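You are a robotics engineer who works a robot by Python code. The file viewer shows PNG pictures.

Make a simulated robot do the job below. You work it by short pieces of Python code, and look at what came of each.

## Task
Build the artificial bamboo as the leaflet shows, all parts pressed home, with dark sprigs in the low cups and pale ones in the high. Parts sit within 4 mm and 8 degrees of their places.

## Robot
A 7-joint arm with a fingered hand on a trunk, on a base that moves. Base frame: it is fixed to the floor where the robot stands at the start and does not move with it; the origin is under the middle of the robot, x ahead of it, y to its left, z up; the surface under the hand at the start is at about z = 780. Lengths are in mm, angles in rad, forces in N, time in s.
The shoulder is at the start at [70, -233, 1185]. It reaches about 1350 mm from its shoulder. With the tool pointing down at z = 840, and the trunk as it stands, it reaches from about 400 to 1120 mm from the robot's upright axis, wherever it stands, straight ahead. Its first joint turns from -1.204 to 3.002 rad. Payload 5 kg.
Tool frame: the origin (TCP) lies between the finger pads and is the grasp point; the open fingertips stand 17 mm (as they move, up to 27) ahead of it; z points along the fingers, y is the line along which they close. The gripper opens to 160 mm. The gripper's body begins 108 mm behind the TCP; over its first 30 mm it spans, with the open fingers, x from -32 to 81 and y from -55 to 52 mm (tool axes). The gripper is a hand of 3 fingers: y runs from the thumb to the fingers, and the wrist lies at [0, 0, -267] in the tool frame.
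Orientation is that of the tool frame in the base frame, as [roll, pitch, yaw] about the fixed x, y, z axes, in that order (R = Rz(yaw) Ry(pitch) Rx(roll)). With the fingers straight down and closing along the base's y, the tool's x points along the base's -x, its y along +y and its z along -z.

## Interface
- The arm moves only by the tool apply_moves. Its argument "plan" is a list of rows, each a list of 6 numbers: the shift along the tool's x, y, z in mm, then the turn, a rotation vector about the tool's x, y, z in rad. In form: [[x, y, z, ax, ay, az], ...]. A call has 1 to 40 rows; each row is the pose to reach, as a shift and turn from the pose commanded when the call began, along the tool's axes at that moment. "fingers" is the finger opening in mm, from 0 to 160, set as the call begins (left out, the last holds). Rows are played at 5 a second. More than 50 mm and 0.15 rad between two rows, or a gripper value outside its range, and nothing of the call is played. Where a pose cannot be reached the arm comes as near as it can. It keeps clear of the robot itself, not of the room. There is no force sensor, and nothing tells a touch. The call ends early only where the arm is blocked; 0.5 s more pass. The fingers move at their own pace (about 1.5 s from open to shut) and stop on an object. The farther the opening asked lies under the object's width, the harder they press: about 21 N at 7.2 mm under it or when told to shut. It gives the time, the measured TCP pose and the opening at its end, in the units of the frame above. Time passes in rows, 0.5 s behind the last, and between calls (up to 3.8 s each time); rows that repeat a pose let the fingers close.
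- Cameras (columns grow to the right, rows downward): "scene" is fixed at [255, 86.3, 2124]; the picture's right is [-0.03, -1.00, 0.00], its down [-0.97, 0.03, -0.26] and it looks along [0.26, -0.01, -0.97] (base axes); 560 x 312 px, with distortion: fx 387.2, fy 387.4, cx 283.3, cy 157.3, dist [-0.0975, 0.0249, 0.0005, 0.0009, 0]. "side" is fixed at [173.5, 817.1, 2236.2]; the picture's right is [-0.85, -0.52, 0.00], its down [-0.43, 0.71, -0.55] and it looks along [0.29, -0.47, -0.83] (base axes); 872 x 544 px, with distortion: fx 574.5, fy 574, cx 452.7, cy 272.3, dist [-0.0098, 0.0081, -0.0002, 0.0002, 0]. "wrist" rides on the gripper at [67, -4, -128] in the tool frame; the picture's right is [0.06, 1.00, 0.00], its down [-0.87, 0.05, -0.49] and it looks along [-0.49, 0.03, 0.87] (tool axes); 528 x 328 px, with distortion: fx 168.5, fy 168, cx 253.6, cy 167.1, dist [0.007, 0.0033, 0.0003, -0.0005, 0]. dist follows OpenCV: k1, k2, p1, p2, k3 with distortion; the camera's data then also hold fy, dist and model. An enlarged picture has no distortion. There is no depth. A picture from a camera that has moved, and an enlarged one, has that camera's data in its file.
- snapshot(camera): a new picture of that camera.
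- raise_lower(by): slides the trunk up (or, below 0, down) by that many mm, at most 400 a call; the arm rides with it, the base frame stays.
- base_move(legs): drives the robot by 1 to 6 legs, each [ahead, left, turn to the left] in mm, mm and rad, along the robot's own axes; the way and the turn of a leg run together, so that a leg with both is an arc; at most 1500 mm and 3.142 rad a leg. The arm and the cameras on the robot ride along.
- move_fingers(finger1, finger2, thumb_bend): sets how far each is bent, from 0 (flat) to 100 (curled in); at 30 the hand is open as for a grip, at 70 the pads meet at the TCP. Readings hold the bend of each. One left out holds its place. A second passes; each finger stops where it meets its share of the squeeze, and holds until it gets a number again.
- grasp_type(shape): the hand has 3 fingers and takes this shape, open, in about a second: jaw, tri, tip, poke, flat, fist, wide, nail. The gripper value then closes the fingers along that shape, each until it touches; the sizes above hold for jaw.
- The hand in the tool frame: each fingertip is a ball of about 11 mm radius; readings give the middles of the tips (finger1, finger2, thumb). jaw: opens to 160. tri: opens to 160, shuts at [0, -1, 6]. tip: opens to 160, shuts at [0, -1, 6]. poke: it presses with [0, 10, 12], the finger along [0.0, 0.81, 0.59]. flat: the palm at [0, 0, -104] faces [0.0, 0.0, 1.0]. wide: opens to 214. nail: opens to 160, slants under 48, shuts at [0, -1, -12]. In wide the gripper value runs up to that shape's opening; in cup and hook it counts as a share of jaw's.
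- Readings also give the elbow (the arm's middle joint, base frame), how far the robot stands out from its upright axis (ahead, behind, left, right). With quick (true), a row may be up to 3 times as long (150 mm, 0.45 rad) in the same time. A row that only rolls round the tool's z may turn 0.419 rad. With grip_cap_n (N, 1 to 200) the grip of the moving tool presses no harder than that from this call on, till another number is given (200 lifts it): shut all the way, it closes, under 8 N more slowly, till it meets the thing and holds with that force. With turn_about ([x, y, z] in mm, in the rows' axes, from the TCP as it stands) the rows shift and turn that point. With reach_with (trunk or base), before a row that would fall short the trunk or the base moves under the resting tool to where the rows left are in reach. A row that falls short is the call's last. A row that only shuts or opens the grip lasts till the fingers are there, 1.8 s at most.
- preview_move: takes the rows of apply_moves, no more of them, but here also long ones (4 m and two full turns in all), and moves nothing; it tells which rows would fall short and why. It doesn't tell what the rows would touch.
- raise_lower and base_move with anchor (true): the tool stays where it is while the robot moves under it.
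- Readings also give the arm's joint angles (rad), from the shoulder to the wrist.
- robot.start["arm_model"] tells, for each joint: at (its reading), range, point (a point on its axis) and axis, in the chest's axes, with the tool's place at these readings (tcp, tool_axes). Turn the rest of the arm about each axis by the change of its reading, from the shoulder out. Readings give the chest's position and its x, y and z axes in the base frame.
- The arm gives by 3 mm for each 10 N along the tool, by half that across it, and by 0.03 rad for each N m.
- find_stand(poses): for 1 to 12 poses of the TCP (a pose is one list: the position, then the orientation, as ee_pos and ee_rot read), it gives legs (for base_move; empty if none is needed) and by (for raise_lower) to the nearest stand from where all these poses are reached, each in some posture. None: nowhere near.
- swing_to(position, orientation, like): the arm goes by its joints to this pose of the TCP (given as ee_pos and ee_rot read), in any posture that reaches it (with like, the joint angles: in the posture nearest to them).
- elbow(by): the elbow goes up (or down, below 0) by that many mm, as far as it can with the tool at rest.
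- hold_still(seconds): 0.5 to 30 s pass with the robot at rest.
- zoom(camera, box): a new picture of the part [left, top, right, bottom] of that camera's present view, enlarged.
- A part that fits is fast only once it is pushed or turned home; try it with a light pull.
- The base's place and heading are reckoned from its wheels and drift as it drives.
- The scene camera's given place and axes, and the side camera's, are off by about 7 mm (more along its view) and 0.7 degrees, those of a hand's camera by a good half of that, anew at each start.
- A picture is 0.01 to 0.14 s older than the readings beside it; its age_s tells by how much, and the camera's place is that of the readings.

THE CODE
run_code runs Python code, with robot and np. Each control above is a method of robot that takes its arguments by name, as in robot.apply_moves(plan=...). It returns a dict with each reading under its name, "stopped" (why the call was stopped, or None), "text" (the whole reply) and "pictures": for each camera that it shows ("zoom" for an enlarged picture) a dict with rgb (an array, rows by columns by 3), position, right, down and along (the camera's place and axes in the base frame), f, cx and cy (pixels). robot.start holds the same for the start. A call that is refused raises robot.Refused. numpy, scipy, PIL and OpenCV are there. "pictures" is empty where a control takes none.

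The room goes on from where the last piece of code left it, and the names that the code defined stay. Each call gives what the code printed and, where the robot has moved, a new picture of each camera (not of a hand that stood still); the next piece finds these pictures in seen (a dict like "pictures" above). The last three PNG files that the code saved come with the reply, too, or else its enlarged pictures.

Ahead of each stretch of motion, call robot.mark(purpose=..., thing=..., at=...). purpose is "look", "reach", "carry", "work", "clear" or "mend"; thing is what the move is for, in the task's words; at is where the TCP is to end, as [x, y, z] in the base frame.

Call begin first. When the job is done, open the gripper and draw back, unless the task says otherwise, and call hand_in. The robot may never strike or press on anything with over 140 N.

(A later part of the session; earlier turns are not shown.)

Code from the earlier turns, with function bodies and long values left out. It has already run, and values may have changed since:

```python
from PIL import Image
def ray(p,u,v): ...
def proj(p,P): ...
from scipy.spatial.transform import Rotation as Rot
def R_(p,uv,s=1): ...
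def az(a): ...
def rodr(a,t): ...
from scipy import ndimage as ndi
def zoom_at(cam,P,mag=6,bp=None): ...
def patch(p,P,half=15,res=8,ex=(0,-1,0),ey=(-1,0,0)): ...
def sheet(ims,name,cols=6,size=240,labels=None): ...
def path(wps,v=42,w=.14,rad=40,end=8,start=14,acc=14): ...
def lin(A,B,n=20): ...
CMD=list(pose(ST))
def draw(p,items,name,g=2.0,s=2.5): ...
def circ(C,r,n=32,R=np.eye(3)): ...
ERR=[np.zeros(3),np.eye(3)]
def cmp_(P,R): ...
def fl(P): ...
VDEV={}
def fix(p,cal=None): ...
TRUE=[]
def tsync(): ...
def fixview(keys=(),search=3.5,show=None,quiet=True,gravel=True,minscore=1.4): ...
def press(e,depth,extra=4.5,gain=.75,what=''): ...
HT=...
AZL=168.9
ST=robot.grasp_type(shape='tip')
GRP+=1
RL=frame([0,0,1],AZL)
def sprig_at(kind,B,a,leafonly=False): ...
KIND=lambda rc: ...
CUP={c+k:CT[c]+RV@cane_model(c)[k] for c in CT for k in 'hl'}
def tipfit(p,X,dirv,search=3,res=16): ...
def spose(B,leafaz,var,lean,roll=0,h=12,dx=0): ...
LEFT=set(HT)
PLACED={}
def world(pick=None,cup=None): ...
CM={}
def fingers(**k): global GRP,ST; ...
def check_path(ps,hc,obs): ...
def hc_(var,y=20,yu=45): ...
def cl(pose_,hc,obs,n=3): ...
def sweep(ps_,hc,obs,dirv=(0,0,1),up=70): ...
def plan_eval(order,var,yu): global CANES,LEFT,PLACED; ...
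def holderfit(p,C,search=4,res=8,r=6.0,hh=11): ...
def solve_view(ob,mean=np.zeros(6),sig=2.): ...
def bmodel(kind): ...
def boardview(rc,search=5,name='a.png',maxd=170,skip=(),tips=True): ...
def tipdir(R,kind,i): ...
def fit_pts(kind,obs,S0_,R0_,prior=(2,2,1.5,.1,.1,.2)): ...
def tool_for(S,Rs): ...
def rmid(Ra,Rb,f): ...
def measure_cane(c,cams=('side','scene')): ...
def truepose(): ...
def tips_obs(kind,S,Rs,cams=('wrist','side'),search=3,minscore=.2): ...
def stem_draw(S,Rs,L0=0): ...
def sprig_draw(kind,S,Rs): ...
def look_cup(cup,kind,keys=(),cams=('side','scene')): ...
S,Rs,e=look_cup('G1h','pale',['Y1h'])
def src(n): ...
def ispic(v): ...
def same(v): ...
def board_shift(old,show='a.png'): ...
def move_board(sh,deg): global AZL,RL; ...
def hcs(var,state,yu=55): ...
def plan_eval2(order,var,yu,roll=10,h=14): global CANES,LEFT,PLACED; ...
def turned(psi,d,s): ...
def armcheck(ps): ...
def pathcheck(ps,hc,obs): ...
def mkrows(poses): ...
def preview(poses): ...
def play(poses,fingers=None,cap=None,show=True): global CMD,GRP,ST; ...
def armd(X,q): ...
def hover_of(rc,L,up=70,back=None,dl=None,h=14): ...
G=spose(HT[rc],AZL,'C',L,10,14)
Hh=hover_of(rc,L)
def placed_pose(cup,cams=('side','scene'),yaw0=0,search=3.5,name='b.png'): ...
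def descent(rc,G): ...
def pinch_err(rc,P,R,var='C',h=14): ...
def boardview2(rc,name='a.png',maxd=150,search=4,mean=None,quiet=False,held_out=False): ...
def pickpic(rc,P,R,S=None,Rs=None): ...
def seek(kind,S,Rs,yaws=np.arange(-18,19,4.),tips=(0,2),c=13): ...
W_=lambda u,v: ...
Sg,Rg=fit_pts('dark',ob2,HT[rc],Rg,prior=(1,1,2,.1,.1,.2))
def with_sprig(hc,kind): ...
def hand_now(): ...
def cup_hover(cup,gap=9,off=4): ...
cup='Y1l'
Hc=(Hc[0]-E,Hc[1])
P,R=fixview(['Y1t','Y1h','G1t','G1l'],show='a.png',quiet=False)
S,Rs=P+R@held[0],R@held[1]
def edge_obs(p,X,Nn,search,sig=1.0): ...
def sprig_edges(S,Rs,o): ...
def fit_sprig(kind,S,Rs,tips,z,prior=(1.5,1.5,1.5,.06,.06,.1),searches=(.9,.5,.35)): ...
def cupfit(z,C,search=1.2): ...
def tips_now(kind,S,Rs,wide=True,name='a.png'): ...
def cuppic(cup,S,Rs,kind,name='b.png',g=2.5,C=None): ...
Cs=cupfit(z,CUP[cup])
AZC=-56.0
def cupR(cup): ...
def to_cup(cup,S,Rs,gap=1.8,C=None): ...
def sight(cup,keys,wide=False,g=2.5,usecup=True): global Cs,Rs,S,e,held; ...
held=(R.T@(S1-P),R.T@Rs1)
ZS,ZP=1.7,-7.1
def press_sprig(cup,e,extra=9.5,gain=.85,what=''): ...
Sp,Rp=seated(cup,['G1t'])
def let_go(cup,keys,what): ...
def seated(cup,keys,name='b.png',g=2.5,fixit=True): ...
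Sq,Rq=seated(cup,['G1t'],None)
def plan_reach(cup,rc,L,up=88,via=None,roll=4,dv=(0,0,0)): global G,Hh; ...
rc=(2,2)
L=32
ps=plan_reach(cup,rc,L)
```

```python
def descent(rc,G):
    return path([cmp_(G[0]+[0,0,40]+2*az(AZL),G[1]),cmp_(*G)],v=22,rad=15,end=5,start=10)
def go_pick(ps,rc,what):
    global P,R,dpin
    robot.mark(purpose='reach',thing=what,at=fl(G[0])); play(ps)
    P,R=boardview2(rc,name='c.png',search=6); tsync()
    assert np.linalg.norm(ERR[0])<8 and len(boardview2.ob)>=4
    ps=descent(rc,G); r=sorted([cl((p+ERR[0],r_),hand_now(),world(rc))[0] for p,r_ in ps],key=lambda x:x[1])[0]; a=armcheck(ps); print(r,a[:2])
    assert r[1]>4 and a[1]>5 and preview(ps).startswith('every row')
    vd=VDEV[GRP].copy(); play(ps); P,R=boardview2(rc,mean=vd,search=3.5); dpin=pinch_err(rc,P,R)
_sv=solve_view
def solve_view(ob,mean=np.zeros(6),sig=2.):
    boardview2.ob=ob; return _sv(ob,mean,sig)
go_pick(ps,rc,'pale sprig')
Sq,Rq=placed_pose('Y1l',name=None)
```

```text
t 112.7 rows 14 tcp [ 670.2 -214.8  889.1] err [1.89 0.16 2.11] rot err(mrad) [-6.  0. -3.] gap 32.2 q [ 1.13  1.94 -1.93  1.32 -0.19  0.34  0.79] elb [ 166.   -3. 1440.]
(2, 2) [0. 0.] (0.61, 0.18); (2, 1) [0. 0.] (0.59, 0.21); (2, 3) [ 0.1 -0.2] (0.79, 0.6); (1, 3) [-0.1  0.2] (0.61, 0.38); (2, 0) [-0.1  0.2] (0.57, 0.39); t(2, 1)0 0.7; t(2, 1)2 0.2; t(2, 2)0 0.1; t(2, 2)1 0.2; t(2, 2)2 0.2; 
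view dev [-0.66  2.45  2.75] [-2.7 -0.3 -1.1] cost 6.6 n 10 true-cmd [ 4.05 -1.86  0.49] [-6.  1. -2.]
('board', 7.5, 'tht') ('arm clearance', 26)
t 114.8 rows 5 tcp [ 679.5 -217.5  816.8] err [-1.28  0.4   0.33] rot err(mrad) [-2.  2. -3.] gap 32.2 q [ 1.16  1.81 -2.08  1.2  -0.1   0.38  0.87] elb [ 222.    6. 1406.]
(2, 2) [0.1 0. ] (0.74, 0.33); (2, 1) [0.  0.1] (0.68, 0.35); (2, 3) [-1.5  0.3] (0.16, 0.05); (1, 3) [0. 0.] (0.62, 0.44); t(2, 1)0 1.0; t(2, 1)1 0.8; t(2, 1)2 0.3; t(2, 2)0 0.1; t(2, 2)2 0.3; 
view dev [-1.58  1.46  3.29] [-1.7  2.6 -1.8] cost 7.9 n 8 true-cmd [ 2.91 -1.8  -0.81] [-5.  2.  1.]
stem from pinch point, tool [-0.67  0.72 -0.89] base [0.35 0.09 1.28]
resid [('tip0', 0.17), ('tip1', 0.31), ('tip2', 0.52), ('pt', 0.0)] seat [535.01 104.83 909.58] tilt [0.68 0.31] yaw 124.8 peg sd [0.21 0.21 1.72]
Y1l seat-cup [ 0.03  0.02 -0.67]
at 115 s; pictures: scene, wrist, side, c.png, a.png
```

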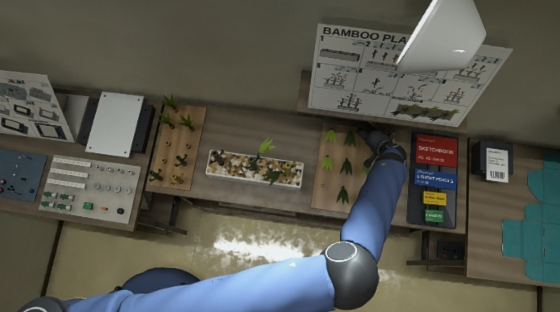

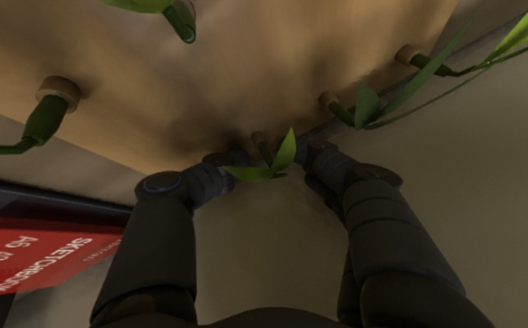

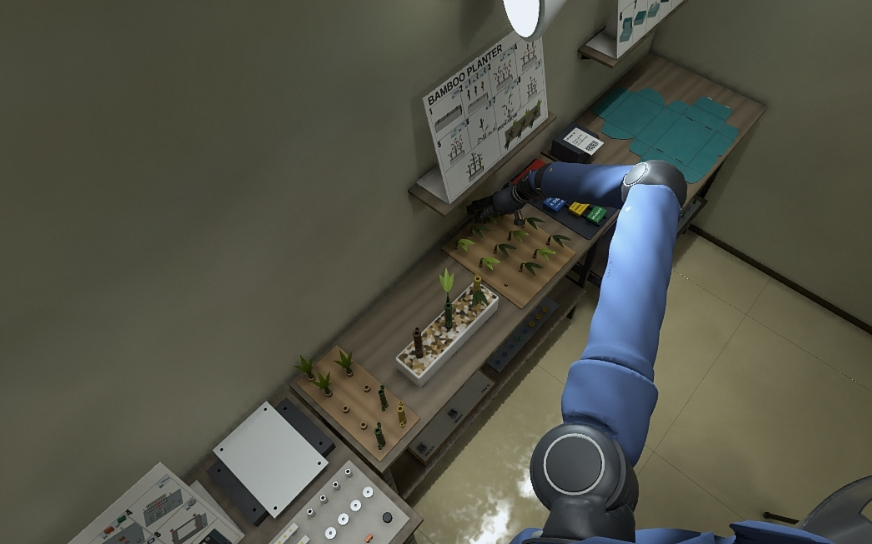

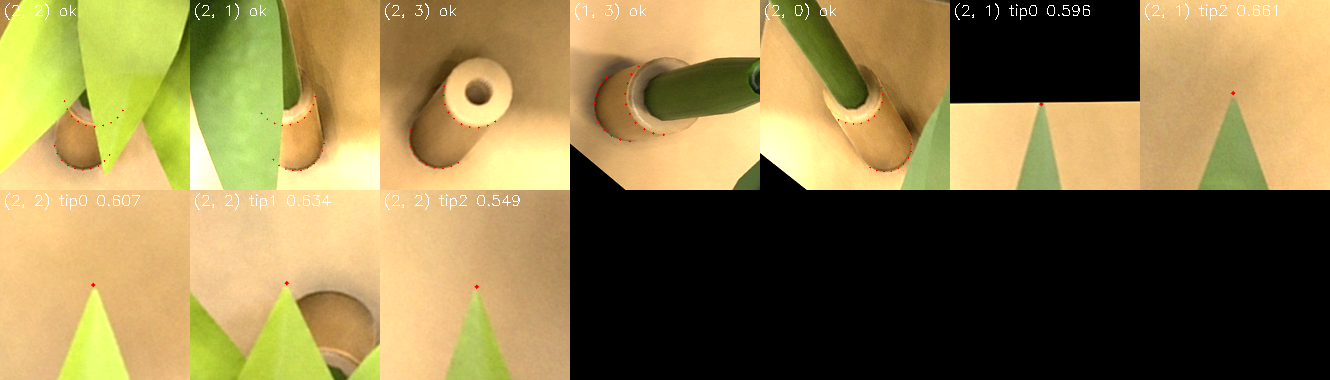

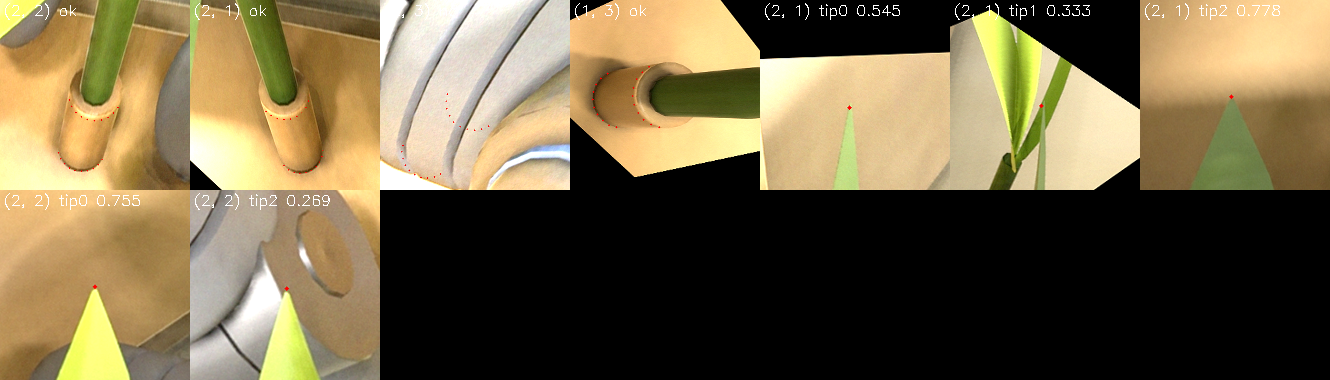

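```python
def pinch(rc):
    global P,R,Sg,Rg,held
    kind=KIND(rc); vd=VDEV[GRP].copy(); fingers(finger1=76,thumb_bend=76)
    P,R=boardview2(rc,mean=vd,held_out=True,search=3,name=None,quiet=True)
    return inhand(rc)
def inhand(rc):
    global Sg,Rg,held
    kind=KIND(rc); Sg=HT[rc]+[0,0,.5]; Rg=RL@rodr([0,1,0],.03); ax=[((0,0,-1),(HT[rc],np.array([0,0,1.])),.3)]
    tp=tips_now(kind,Sg,Rg,True); Sg,Rg=fit_pts(kind,tp+ax,Sg,Rg,prior=(1,1,.7,.05,.05,.2))
    held=(R.T@(Sg-P),R.T@Rg); print('held',held[0]); pickpic(rc,P,R,Sg,Rg)
def plan_carry(rc,cup,via,lift=None,gap=9,off=4,E=(2,-1,-.5),top=30,dvtop=None):
    global Hc
    kind=KIND(rc); LEFT.discard(rc); C0=CMD[0].copy(); R0=CMD[1].copy(); ax=Rg[:,2]*.5+np.array([0,0,.5]); E=np.array(E,float)
    Hc=cup_hover(cup,gap,off); Hc=(Hc[0]-E,Hc[1])
    if lift is None: lift={2:[(58,10),(115,85)],1:[(60,4),(115,45)],0:[(100,0)]}[rc[0]]
    wps=[(C0+20*ax,R0)]+[(C0+[0,0,u]+b*az(AZL-(20 if b>20 else 0)),R0) for u,b in lift]+[(np.array(p,float),rmid(R0,Hc[1],f)) for p,f in via]+[(Hc[0]+[0,0,top]+(4*cupR(cup)[:,0] if dvtop is None else np.array(dvtop)),Hc[1]),Hc]
    ps=path(wps,rad=[6]+[20,50][-len(lift):]+[60]*len(via)+[min(top*.5,20)],v=46,start=8,end=6,acc=12)
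    hc=with_sprig(hand_now(),kind); o=world(None,cup); r={}
    fine=[x for a,b in zip(ps,ps[1:]) for x in lin(a,b,3)]
    for i,(P_,R_s) in enumerate(fine):
        for a,d,t in cl((P_+E,R_s),hc,o):
            if a not in r or d<r[a][0]: r[a]=(d,t,i//3+1)
    print(len(ps),'rows',sorted(r.items(),key=lambda x:x[1][0])[:5]); print(armcheck(ps)); print(preview(ps).split('\n')[0])
    print('at the seat',sweep(tool_for(CUP[cup]-[0,0,ZS],cupR(cup)),hand_now(),o,up=21))
    return ps
pinch(rc); cup='B1h'
ps=plan_carry(rc,cup,[([520,80,1055],.5),([575,255,1065],.93)],top=45)
```

```text
bend [68.0, 48.0, 73.0] tips [[15.3, 15.2, 2.4], [-14.7, 53.7, 6.2], [-0.2, -2.8, 0.7]] gap 9.2
view dev [-1.88  1.46  3.26] [-2.2  3.6 -1.5] cost 5.9 n 6 true-cmd [ 2.41 -2.36 -0.81] [-4.  1.  1.]
resid [('tip2', 0.0), ('pt', 0.01)] seat [ 685.07 -211.58  797.82] tilt [-1.12  0.57] yaw 164.2 peg sd [0.31 0.44 0.69]
held [11.56  1.06 16.2 ]
27 rows [('B1', (9.4, 'tht', 26)), ('shelf', (14.5, 'f2t', 1)), ('board', (17.3, 'sprig', 1)), ((2, 1), (20.0, 'f1', 1)), ('Y1', (59.5, 'sprig', 12))]
('arm clearance', 28, 2, 'q end', array([-0.47,  2.18, -0.41,  1.83, -0.61,  0.86, -0.92]), 'marg', 0.34)
every row is in reach
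at the seat [('B1', 3.7, 'tht'), ('G1', 57.1, 'f1'), ('G1h', 75.9, 'cam')]
at 116 s; pictures: scene, wrist, side, a.png, b.png
```

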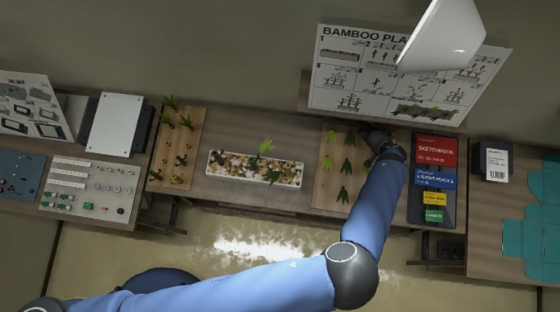

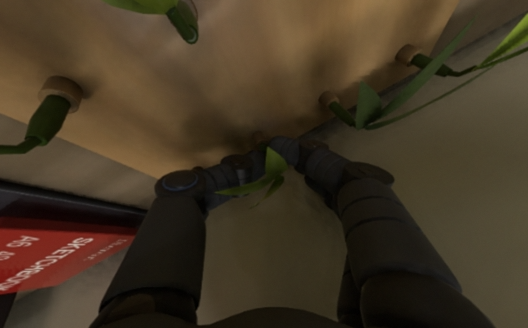

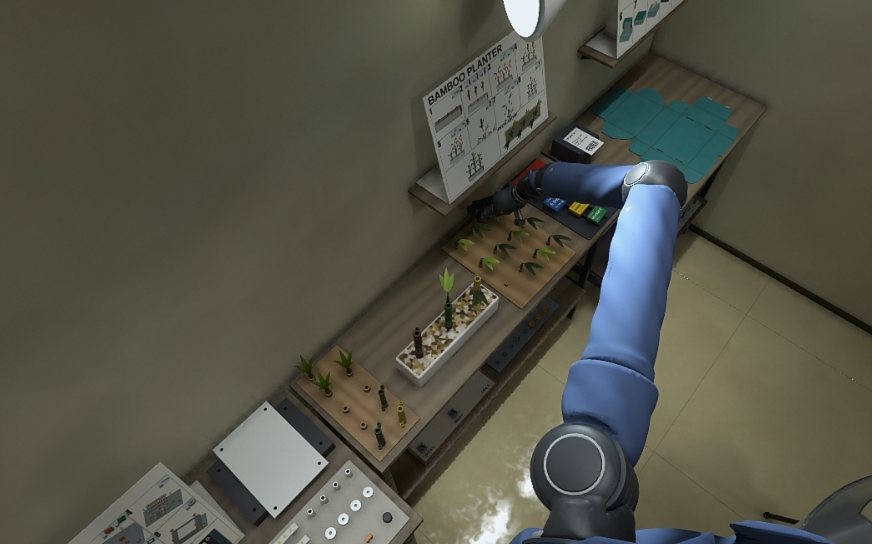

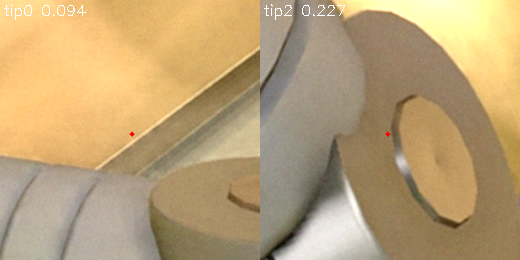

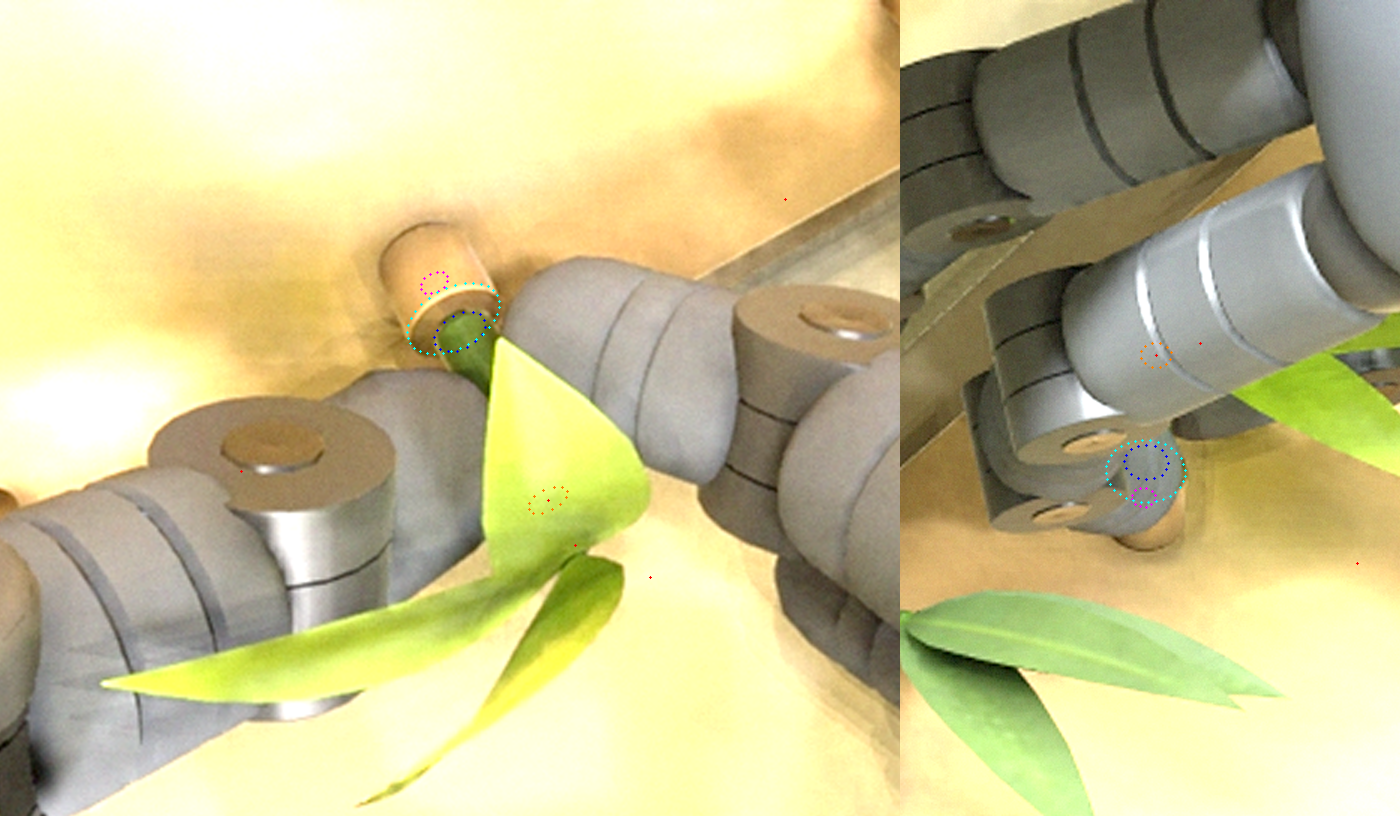

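```python
def manual(rc,uvs):
    global Sg,Rg,held
    q=pickpic.q['wrist']; ob=[(f'tip{i}',R_(q,(u+160,v),2.5),.2) for i,(u,v) in uvs.items()]
    Sg,Rg=fit_pts(KIND(rc),ob+[((0,0,-1),(HT[rc],np.array([0,0,1.])),.3)],HT[rc],RL,prior=(1,1,1,.1,.1,.5)); print(Sg-HT[rc])
    held=(R.T@(Sg-P),R.T@Rg); print('held',held[0]); pickpic(rc,P,R,Sg,Rg)
manual(rc,{0:(499,333),1:(355,807),2:(96,683)})
ps=plan_carry(rc,cup,[([520,80,1055],.5),([575,255,1065],.93)],top=45)
```

```text
resid [('tip0', 0.13), ('tip1', 0.16), ('tip2', 0.07), ('pt', 0.15)] seat [ 684.97 -211.59  798.26] tilt [0.3  3.13] yaw -175.6 peg sd [0.35 0.3  0.75]
[-0.13 -0.01  0.96]
held [11.45  1.15 15.77]
24 rows [('B1', (11.5, 'f1t', 23)), ('shelf', (14.5, 'f2t', 1)), ('board', (18.3, 'sprig', 1)), ((2, 1), (20.0, 'f1', 1)), ('Y1', (59.2, 'sprig', 11))]
('arm clearance', 28, 2, 'q end', array([-0.24,  2.02, -0.49,  1.82, -0.71,  0.83, -0.66]), 'marg', 0.33)
every row is in reach
at the seat [('B1', 5.8, 'f1t'), ('G1h', 48.1, 'cam'), ('G1', 62.9, 'f1')]
at 116 s; pictures: scene, wrist, side, b.png
```

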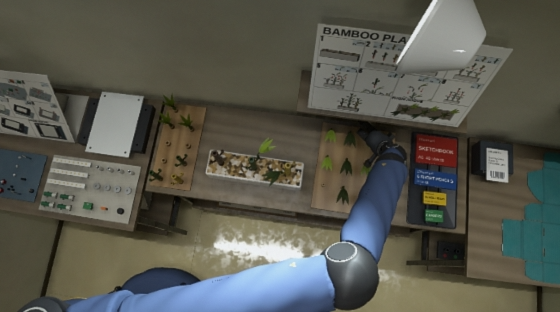

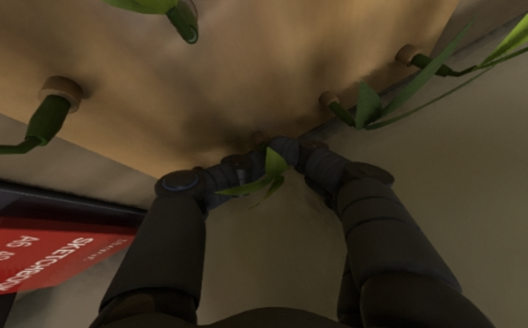

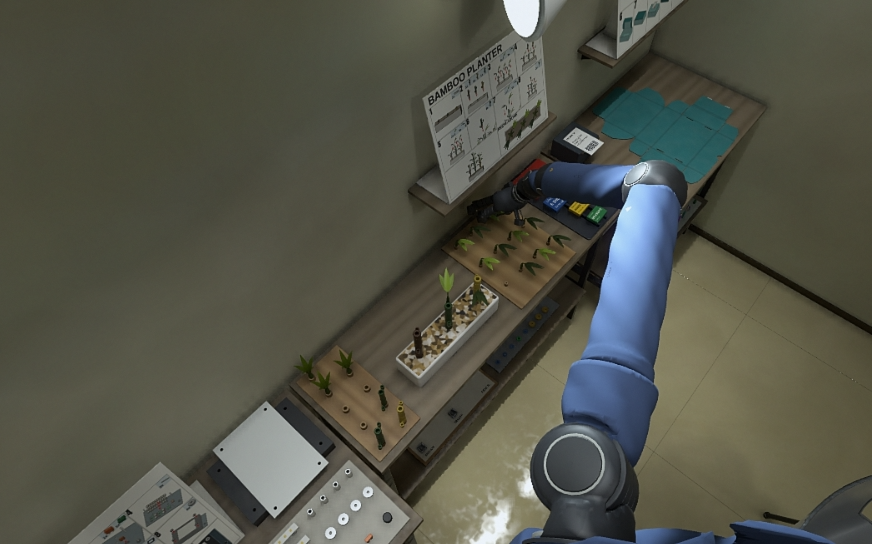

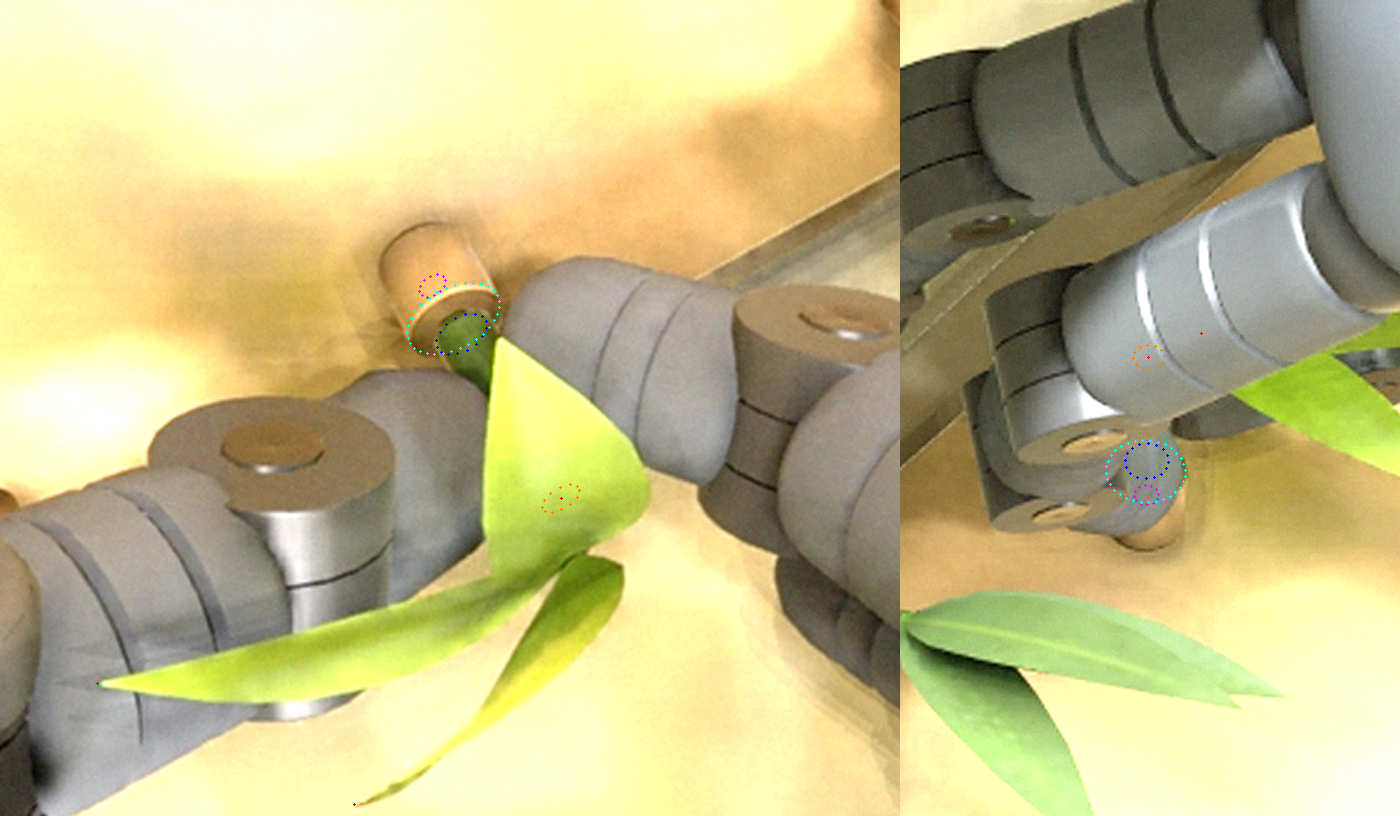

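```python
def carry(ps,cup,what):
    robot.mark(purpose='carry',thing=what,at=fl(tool_for(CUP[cup],cupR(cup))[0])); play(ps); print(ST['bend'],ST['fingertips'])
def outer_check(cup,name='c.png'):
    kind='pale' if cup[2]=='h' else 'dark'; it=sprig_draw(kind,S,Rs)+[(circ(Cs,4.6),(0,255,255))]
    qa=zoom_at('scene',S+Rs@[10,0,15],12); outer_check.s=qb=zoom_at('side',S+Rs@[5,0,12],16)
    Image.fromarray(np.hstack([draw(qa,it,None,3,2.6)[:810,328:1128],draw(qb,it,None,3,1.5)[:810,354:954]])).save(name)
carry(ps,cup,'pale sprig to the high cup of the brown cane')
KB=['B1t','B1l','G1t','G1l']
sight(cup,KB,wide=True); outer_check(cup)
```

```text
t 121.4 rows 24 tcp [616.1 293.1 987.6] err [1.7  1.01 0.56] rot err(mrad) [-1.  4. -3.] gap 9.1 q [-0.2   2.   -0.5   1.83 -0.76  0.81 -0.67] elb [ 375.   92. 1591.]
[68.0, 48.0, 74.0] [[15.3, 15.2, 2.4], [-14.7, 53.7, 6.2], [-0.2, -2.8, 0.7]]
view dev [-1.59  0.52 -1.82] [ 0.8  0.1 -2. ] cost 13.9 gravel 7 rings 1 true [617.11 292.11 986.74] true-cmd [ 2.72  0.02 -0.3 ] [-5. -0.  0.]
cup seen [0.15 1.15 0.  ] (0.45, 4.5)
resid [('tip0', 0.03), ('tip2', 0.06)] seat [602.65 290.26 969.11] tilt [ 0.89 -3.85] yaw -49.3 peg sd [1.35 1.36 1.42]
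tips [0.05, 0.05] edges [ 0.12 -0.07  0.12  0.03  0.12  0.03 -0.02  0.23 -0.02  0.38 -0.1  -0.01 -0.11 -0.02  0.    0.16  0.05  0.04  0.05 -0.07] tilt [ 0.72 -3.91] yaw -49.3 peg sd [0.15 0.35 0.29]
held [11.89  5.6  18.81] changed [0.44 4.46 3.04] 7.9 deg; tip-cup [-2.41 -1.55  8.32]
at 121 s; pictures: scene, wrist, side, a.png, b.png, c.png
```

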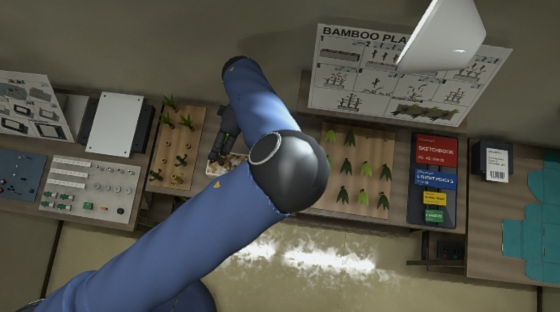

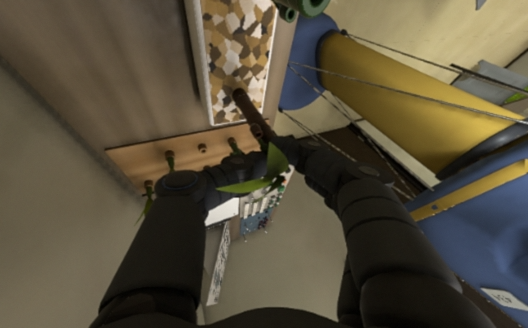

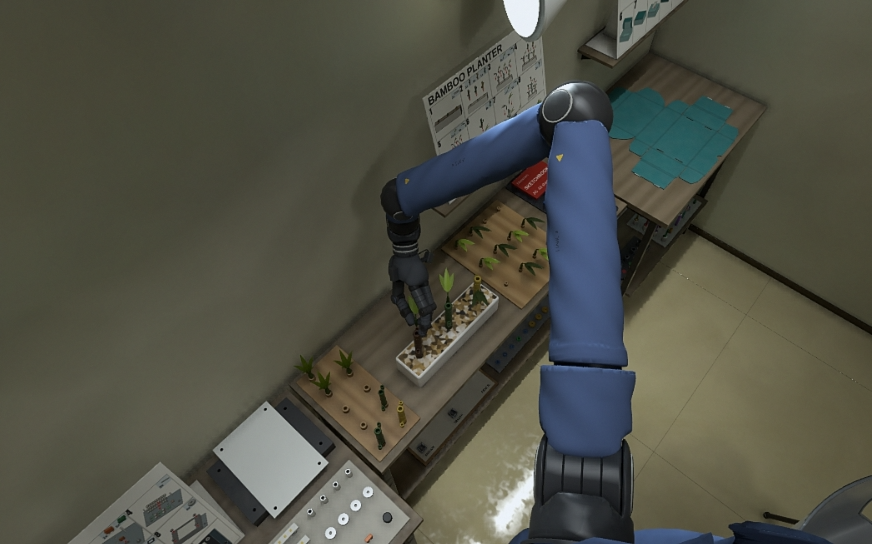

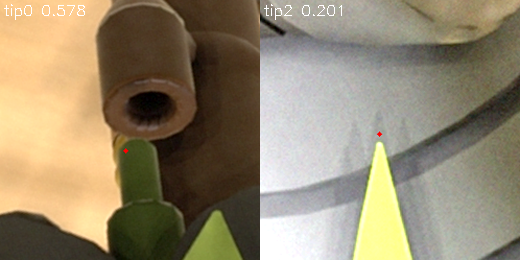

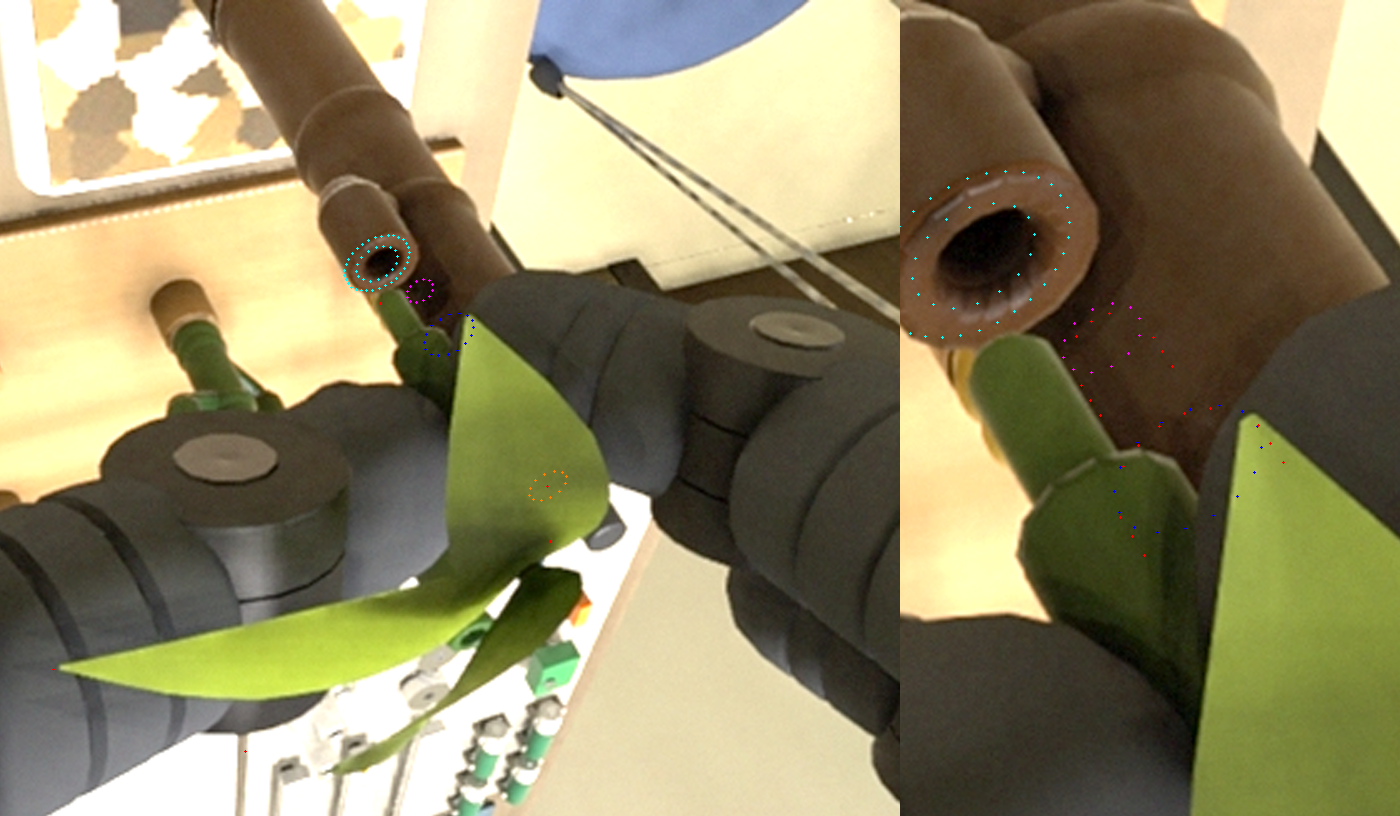

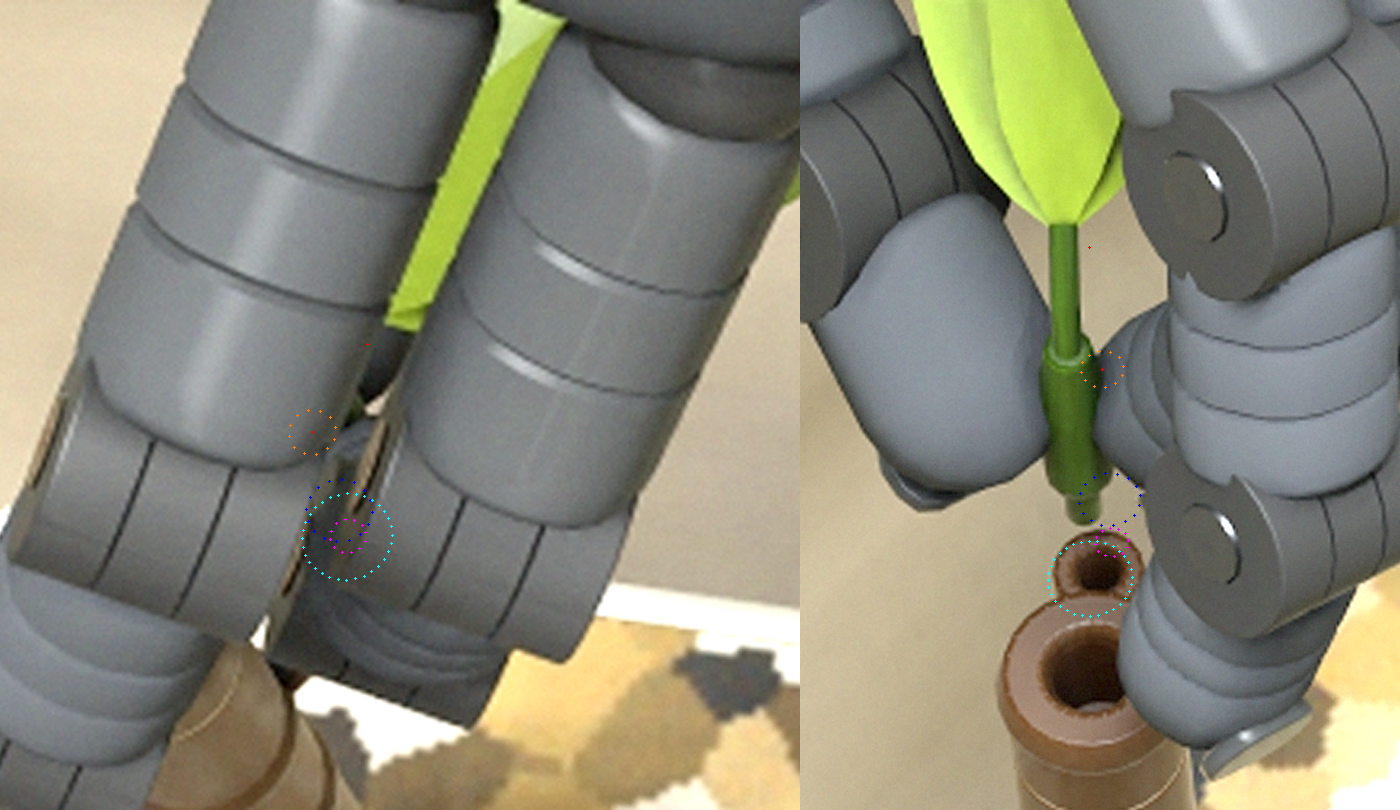

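```python
def refit(cup,uvs,h0):
    global held,S,Rs,e,Cs
    kind='pale' if cup[2]=='h' else 'dark'; P,R=truepose(); q=cuppic.q
    tp=[(f'tip{i}',R_(q,(u+200,v),2.5),.15 if i!=1 else .4) for i,(u,v) in uvs.items()]
    S,Rs=fit_pts(kind,tp,P+R@h0[0],R@h0[1],prior=(.7,.7,.7,.06,.06,.1))
    z=zoom_at('wrist',S+[0,0,-4],7); S,Rs=fit_sprig(kind,S,Rs,tp,z); held=(R.T@(S-P),R.T@Rs)
    Cs=cupfit(z,CUP[cup]); print('cup seen',Cs-CUP[cup],cupfit.last); e=S+Rs@[0,0,ZP]-Cs; print('held',held[0],'tip-cup',e); cuppic(cup,S,Rs,kind,C=Cs)
def cupfit(z,C,search=1.2):
    half=8; res=12; im=patch(z,C,half,res); f=ndi.gaussian_filter(np.sqrt(im.astype(float)+4),(1.5,1.5,0)); gy,gx=np.gradient(f,axis=(0,1)); c0=half*res
    th=np.linspace(0,2*np.pi,48,endpoint=False); cs,sn=np.cos(th),np.sin(th); g=np.arange(-search,search+.01,.05); Cc=np.array(np.meshgrid(g,g)).reshape(2,-1).T
    def sc(r):
        x=c0+(Cc[:,0,None]+r*cs)*res; y=c0+(Cc[:,1,None]+r*sn)*res
        return (sum((ndi.map_coordinates(gx[...,k],[y,x],order=1)*cs+ndi.map_coordinates(gy[...,k],[y,x],order=1)*sn)**2 for k in range(3))**.25).mean(1)
    a=np.array([sc(r) for r in (4.6,4.75,4.9,5.05)]); b=np.array([sc(r) for r in (2.8,2.95)]).max(0); s=a.max(0)+.5*b-.04*(Cc**2).sum(1); i=s.argmax()
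    cupfit.last=(round(float(a.max(0)[i]),2),round(float(b[i]),2),int(a[:,i].argmax())); return np.array(C)+[-Cc[i][1],-Cc[i][0],0]
hp=(R.T@(Sg-P),R.T@Rg) if False else None
P0_,R0_=TRUE[-2][2],TRUE[-2][3]; hp=(R0_.T@(Sg-P0_),R0_.T@Rg); print(hp[0])
refit(cup,{0:(467,311),1:(328,773),2:(53,667)},hp); outer_check(cup)
```

```text
[11.45  1.15 15.77]
resid [('tip0', 0.03), ('tip1', 0.29), ('tip2', 0.03)] seat [608.04 289.09 969.7 ] tilt [-0.22 -0.77] yaw -57.6 peg sd [0.65 0.73 0.62]
tips [0.09, 0.46, 0.05] edges [ 0.13  0.19  0.07  0.19  0.07  0.19  0.16  0.31  0.25  0.31  0.25 -0.04  0.19  0.19  0.13 -0.08 -0.11 -0.17 -0.08 -0.08] tilt [ 0.2  -0.87] yaw -57.4 peg sd [0.13 0.33 0.29]
cup seen [-0.6  1.2  0. ] (0.53, 0.44, 3)
held [11.55  1.57 15.43] tip-cup [ 3.23 -3.66  9.64]
at 121 s; pictures: b.png, c.png
```

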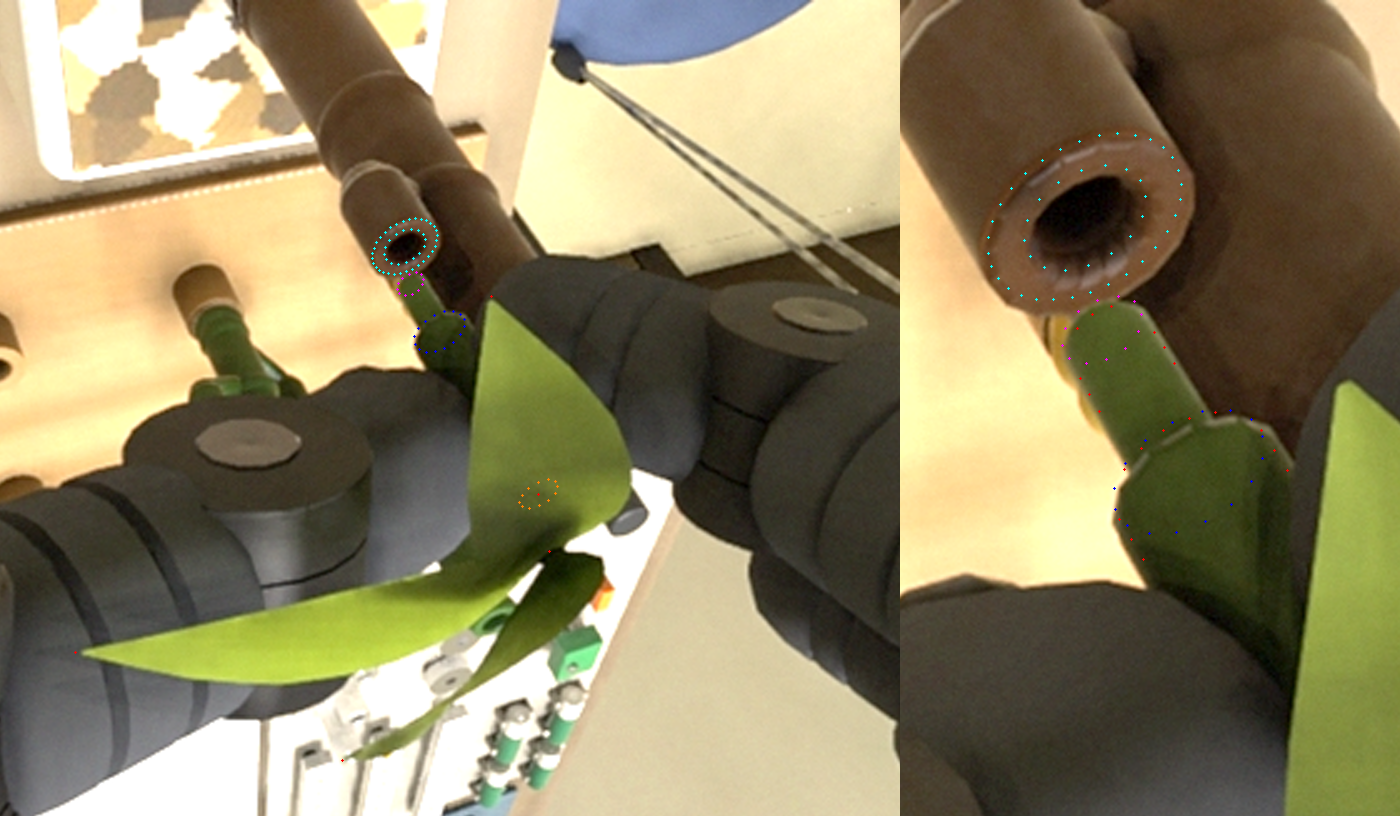

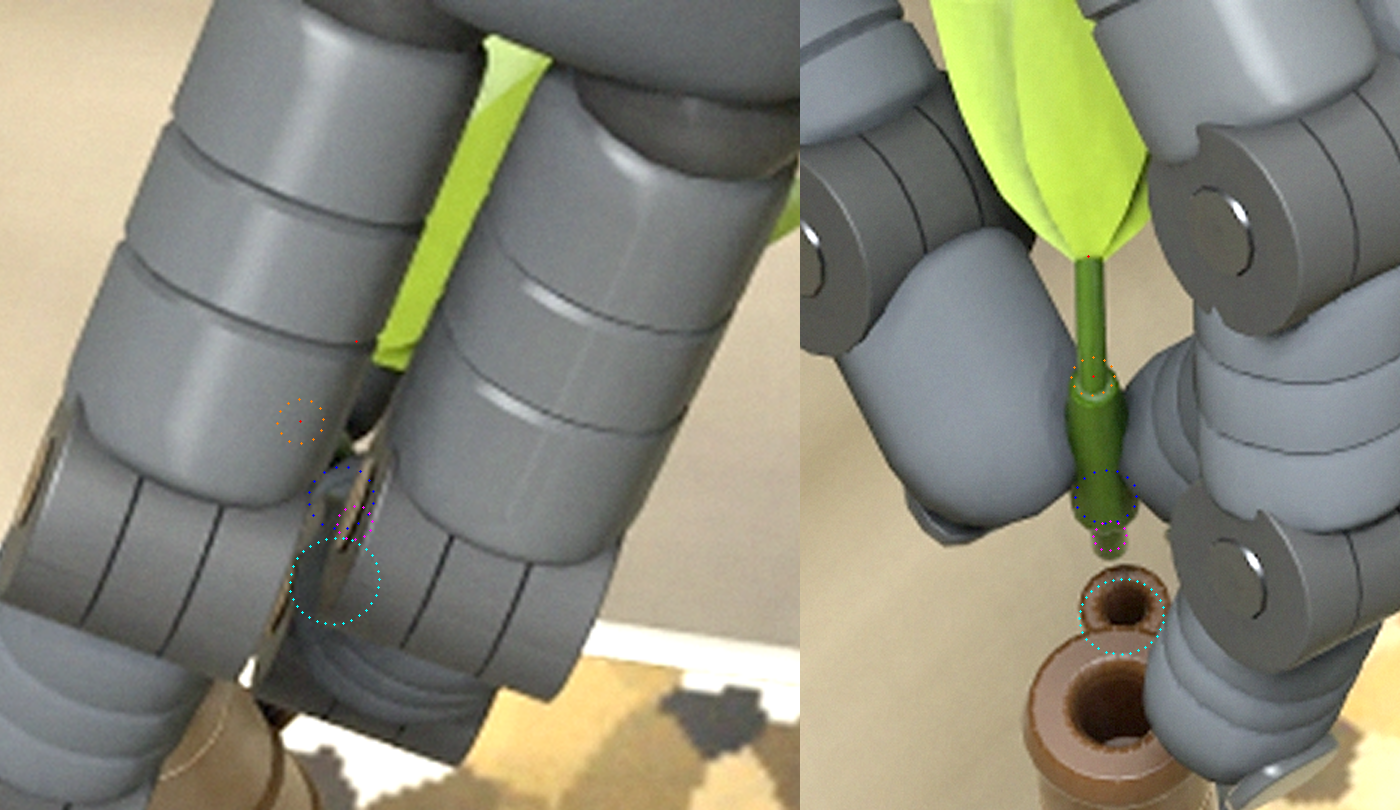

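```python
def fixview_cup(keys,cup,S0):
    """as fixview, with the cup's rim counted in"""
    P,R=fixview(keys); z=zoom_at('wrist',CUP[cup]+[0,0,2],7); Q=cupfit(z,CUP[cup],2.); print('cup seen',Q-CUP[cup],cupfit.last)
    if cupfit.last[0]>.4:
        ob=fixview.ob+[(cup,z,proj(fix(z),Q)[0],CUP[cup],.05)]; s=_sv(ob,np.zeros(6),2.); P,R=truepose(); print(' with cup: dev',s.x[:3],(1000*s.x[3:]).round(1),'cost',round(s.cost,1),'true-cmd',P-CMD[0])
    return P,R
def sight(cup,keys,wide=1.5,g=2.5):
    global held,S,Rs,Cs,e
    kind='pale' if cup[2]=='h' else 'dark'
    P,R=fixview_cup(keys,cup,None); S,Rs=P+R@held[0],R@held[1]; Cs=CUP[cup].copy()
    z=zoom_at('wrist',S+[0,0,-4],7); tp=[]; ims=[]; lb=[]
    for i in (0,2):
        X=S+Rs@CM[kind][f'tip{i}']; dv=tipdir(Rs,kind,i)
        if wide>2: X=tipfit(zoom_at('wrist',X,3),X,dv,wide,8)[0]
        q=zoom_at('wrist',X,6)
        if q is None: continue
        Q,uv,v=tipfit(q,X,dv,min(wide,1.2),20); ims.append(v); lb.append(f'tip{i} {tipfit.last}')
        if tipfit.last>.12: tp.append((f'tip{i}',ray(fix(q),*uv),.15))
    sheet(ims,'a.png',2,200,lb)
    if wide>2: S,Rs=fit_pts(kind,tp,S,Rs,prior=(.6,.6,.6,.06,.06,.1))
    S,Rs=fit_sprig(kind,S,Rs,tp,z,**({} if wide>2 else dict(prior=(.6,.6,.6,.03,.03,.05),searches=(.5,.35))))
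    h0=held; held=(R.T@(S-P),R.T@Rs); e=S+Rs@[0,0,ZP]-Cs; sight.h0=h0
    print('held',held[0],'changed',held[0]-h0[0],np.degrees(Rot.from_matrix(held[1]@h0[1].T).magnitude()).round(1),'deg; tip-cup',e)
    cuppic(cup,S,Rs,kind,C=Cs,g=g)
RP,RS=1.9,3.5
sight(cup,KB)
to_cup(cup,S,Rs,C=CUP[cup]+[0,0,max(0,e[2]-8.2)])
sight(cup,KB); outer_check(cup)
```

```text
view dev [-1.61  0.51 -1.86] [ 0.7  0.1 -1.9] cost 14.2 gravel 7 rings 1 true [617.14 292.08 986.76] true-cmd [ 2.74 -0.01 -0.28] [-5. -0.  0.]
cup seen [-0.75  1.8   0.  ] (0.72, 0.71, 3)
 with cup: dev [-3.34 -2.14 -2.53] [-9.8  5.2  3. ] cost 35.2 true-cmd [ 3.37 -1.27 -1.1 ]
tips [0.05, 0.05] edges [ 0.13  0.07  0.01  0.07  0.01  0.07  0.13  0.13  0.16  0.19  0.25  0.04  0.27  0.21  0.12 -0.15 -0.09 -0.12 -0.21 -0.03] tilt [ 0.48 -1.77] yaw -57.3 peg sd [0.11 0.28 0.24]
held [11.49  1.67 15.26] changed [-0.06  0.11 -0.17] 0.3 deg; tip-cup [ 3.11 -3.44  9.07]
t 122.3 rows 2 tcp [611.9 297.7 980.8] err [0.89 1.22 0.18] rot err(mrad) [ 0. -6. -4.] gap 9.1 q [-0.22  2.01 -0.48  1.85 -0.76  0.76 -0.67] elb [ 378.  102. 1594.]
view dev [-2.01  0.46 -1.95] [ 2.2  0.8 -0.8] cost 8.5 gravel 7 rings 1 true [613.33 296.21 981.02] true-cmd [ 2.33 -0.27  0.41] [-4. -4. -0.]
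cup seen [-0.6  1.8  0. ] (0.71, 0.53, 3)
 with cup: dev [-3.42 -2.16 -2.38] [-7.9  5.2  2.7] cost 30.7 true-cmd [ 2.73 -1.35 -0.44]
tips [0.05, 0.07] edges [-0.05 -0.02 -0.05 -0.02 -0.05  0.01  0.1   0.07  0.19  0.1   0.19  0.05 -0.    0.01  0.28  0.05  0.02 -0.14 -0.11 -0.06] tilt [-0.55 -0.23] yaw -55.6 peg sd [0.11 0.28 0.25]
held [11.5   1.76 15.4 ] changed [0.01 0.08 0.14] 0.4 deg; tip-cup [-0.6   0.02  3.18]
at 122 s; pictures: scene, wrist, side, a.png, b.png, c.png
```

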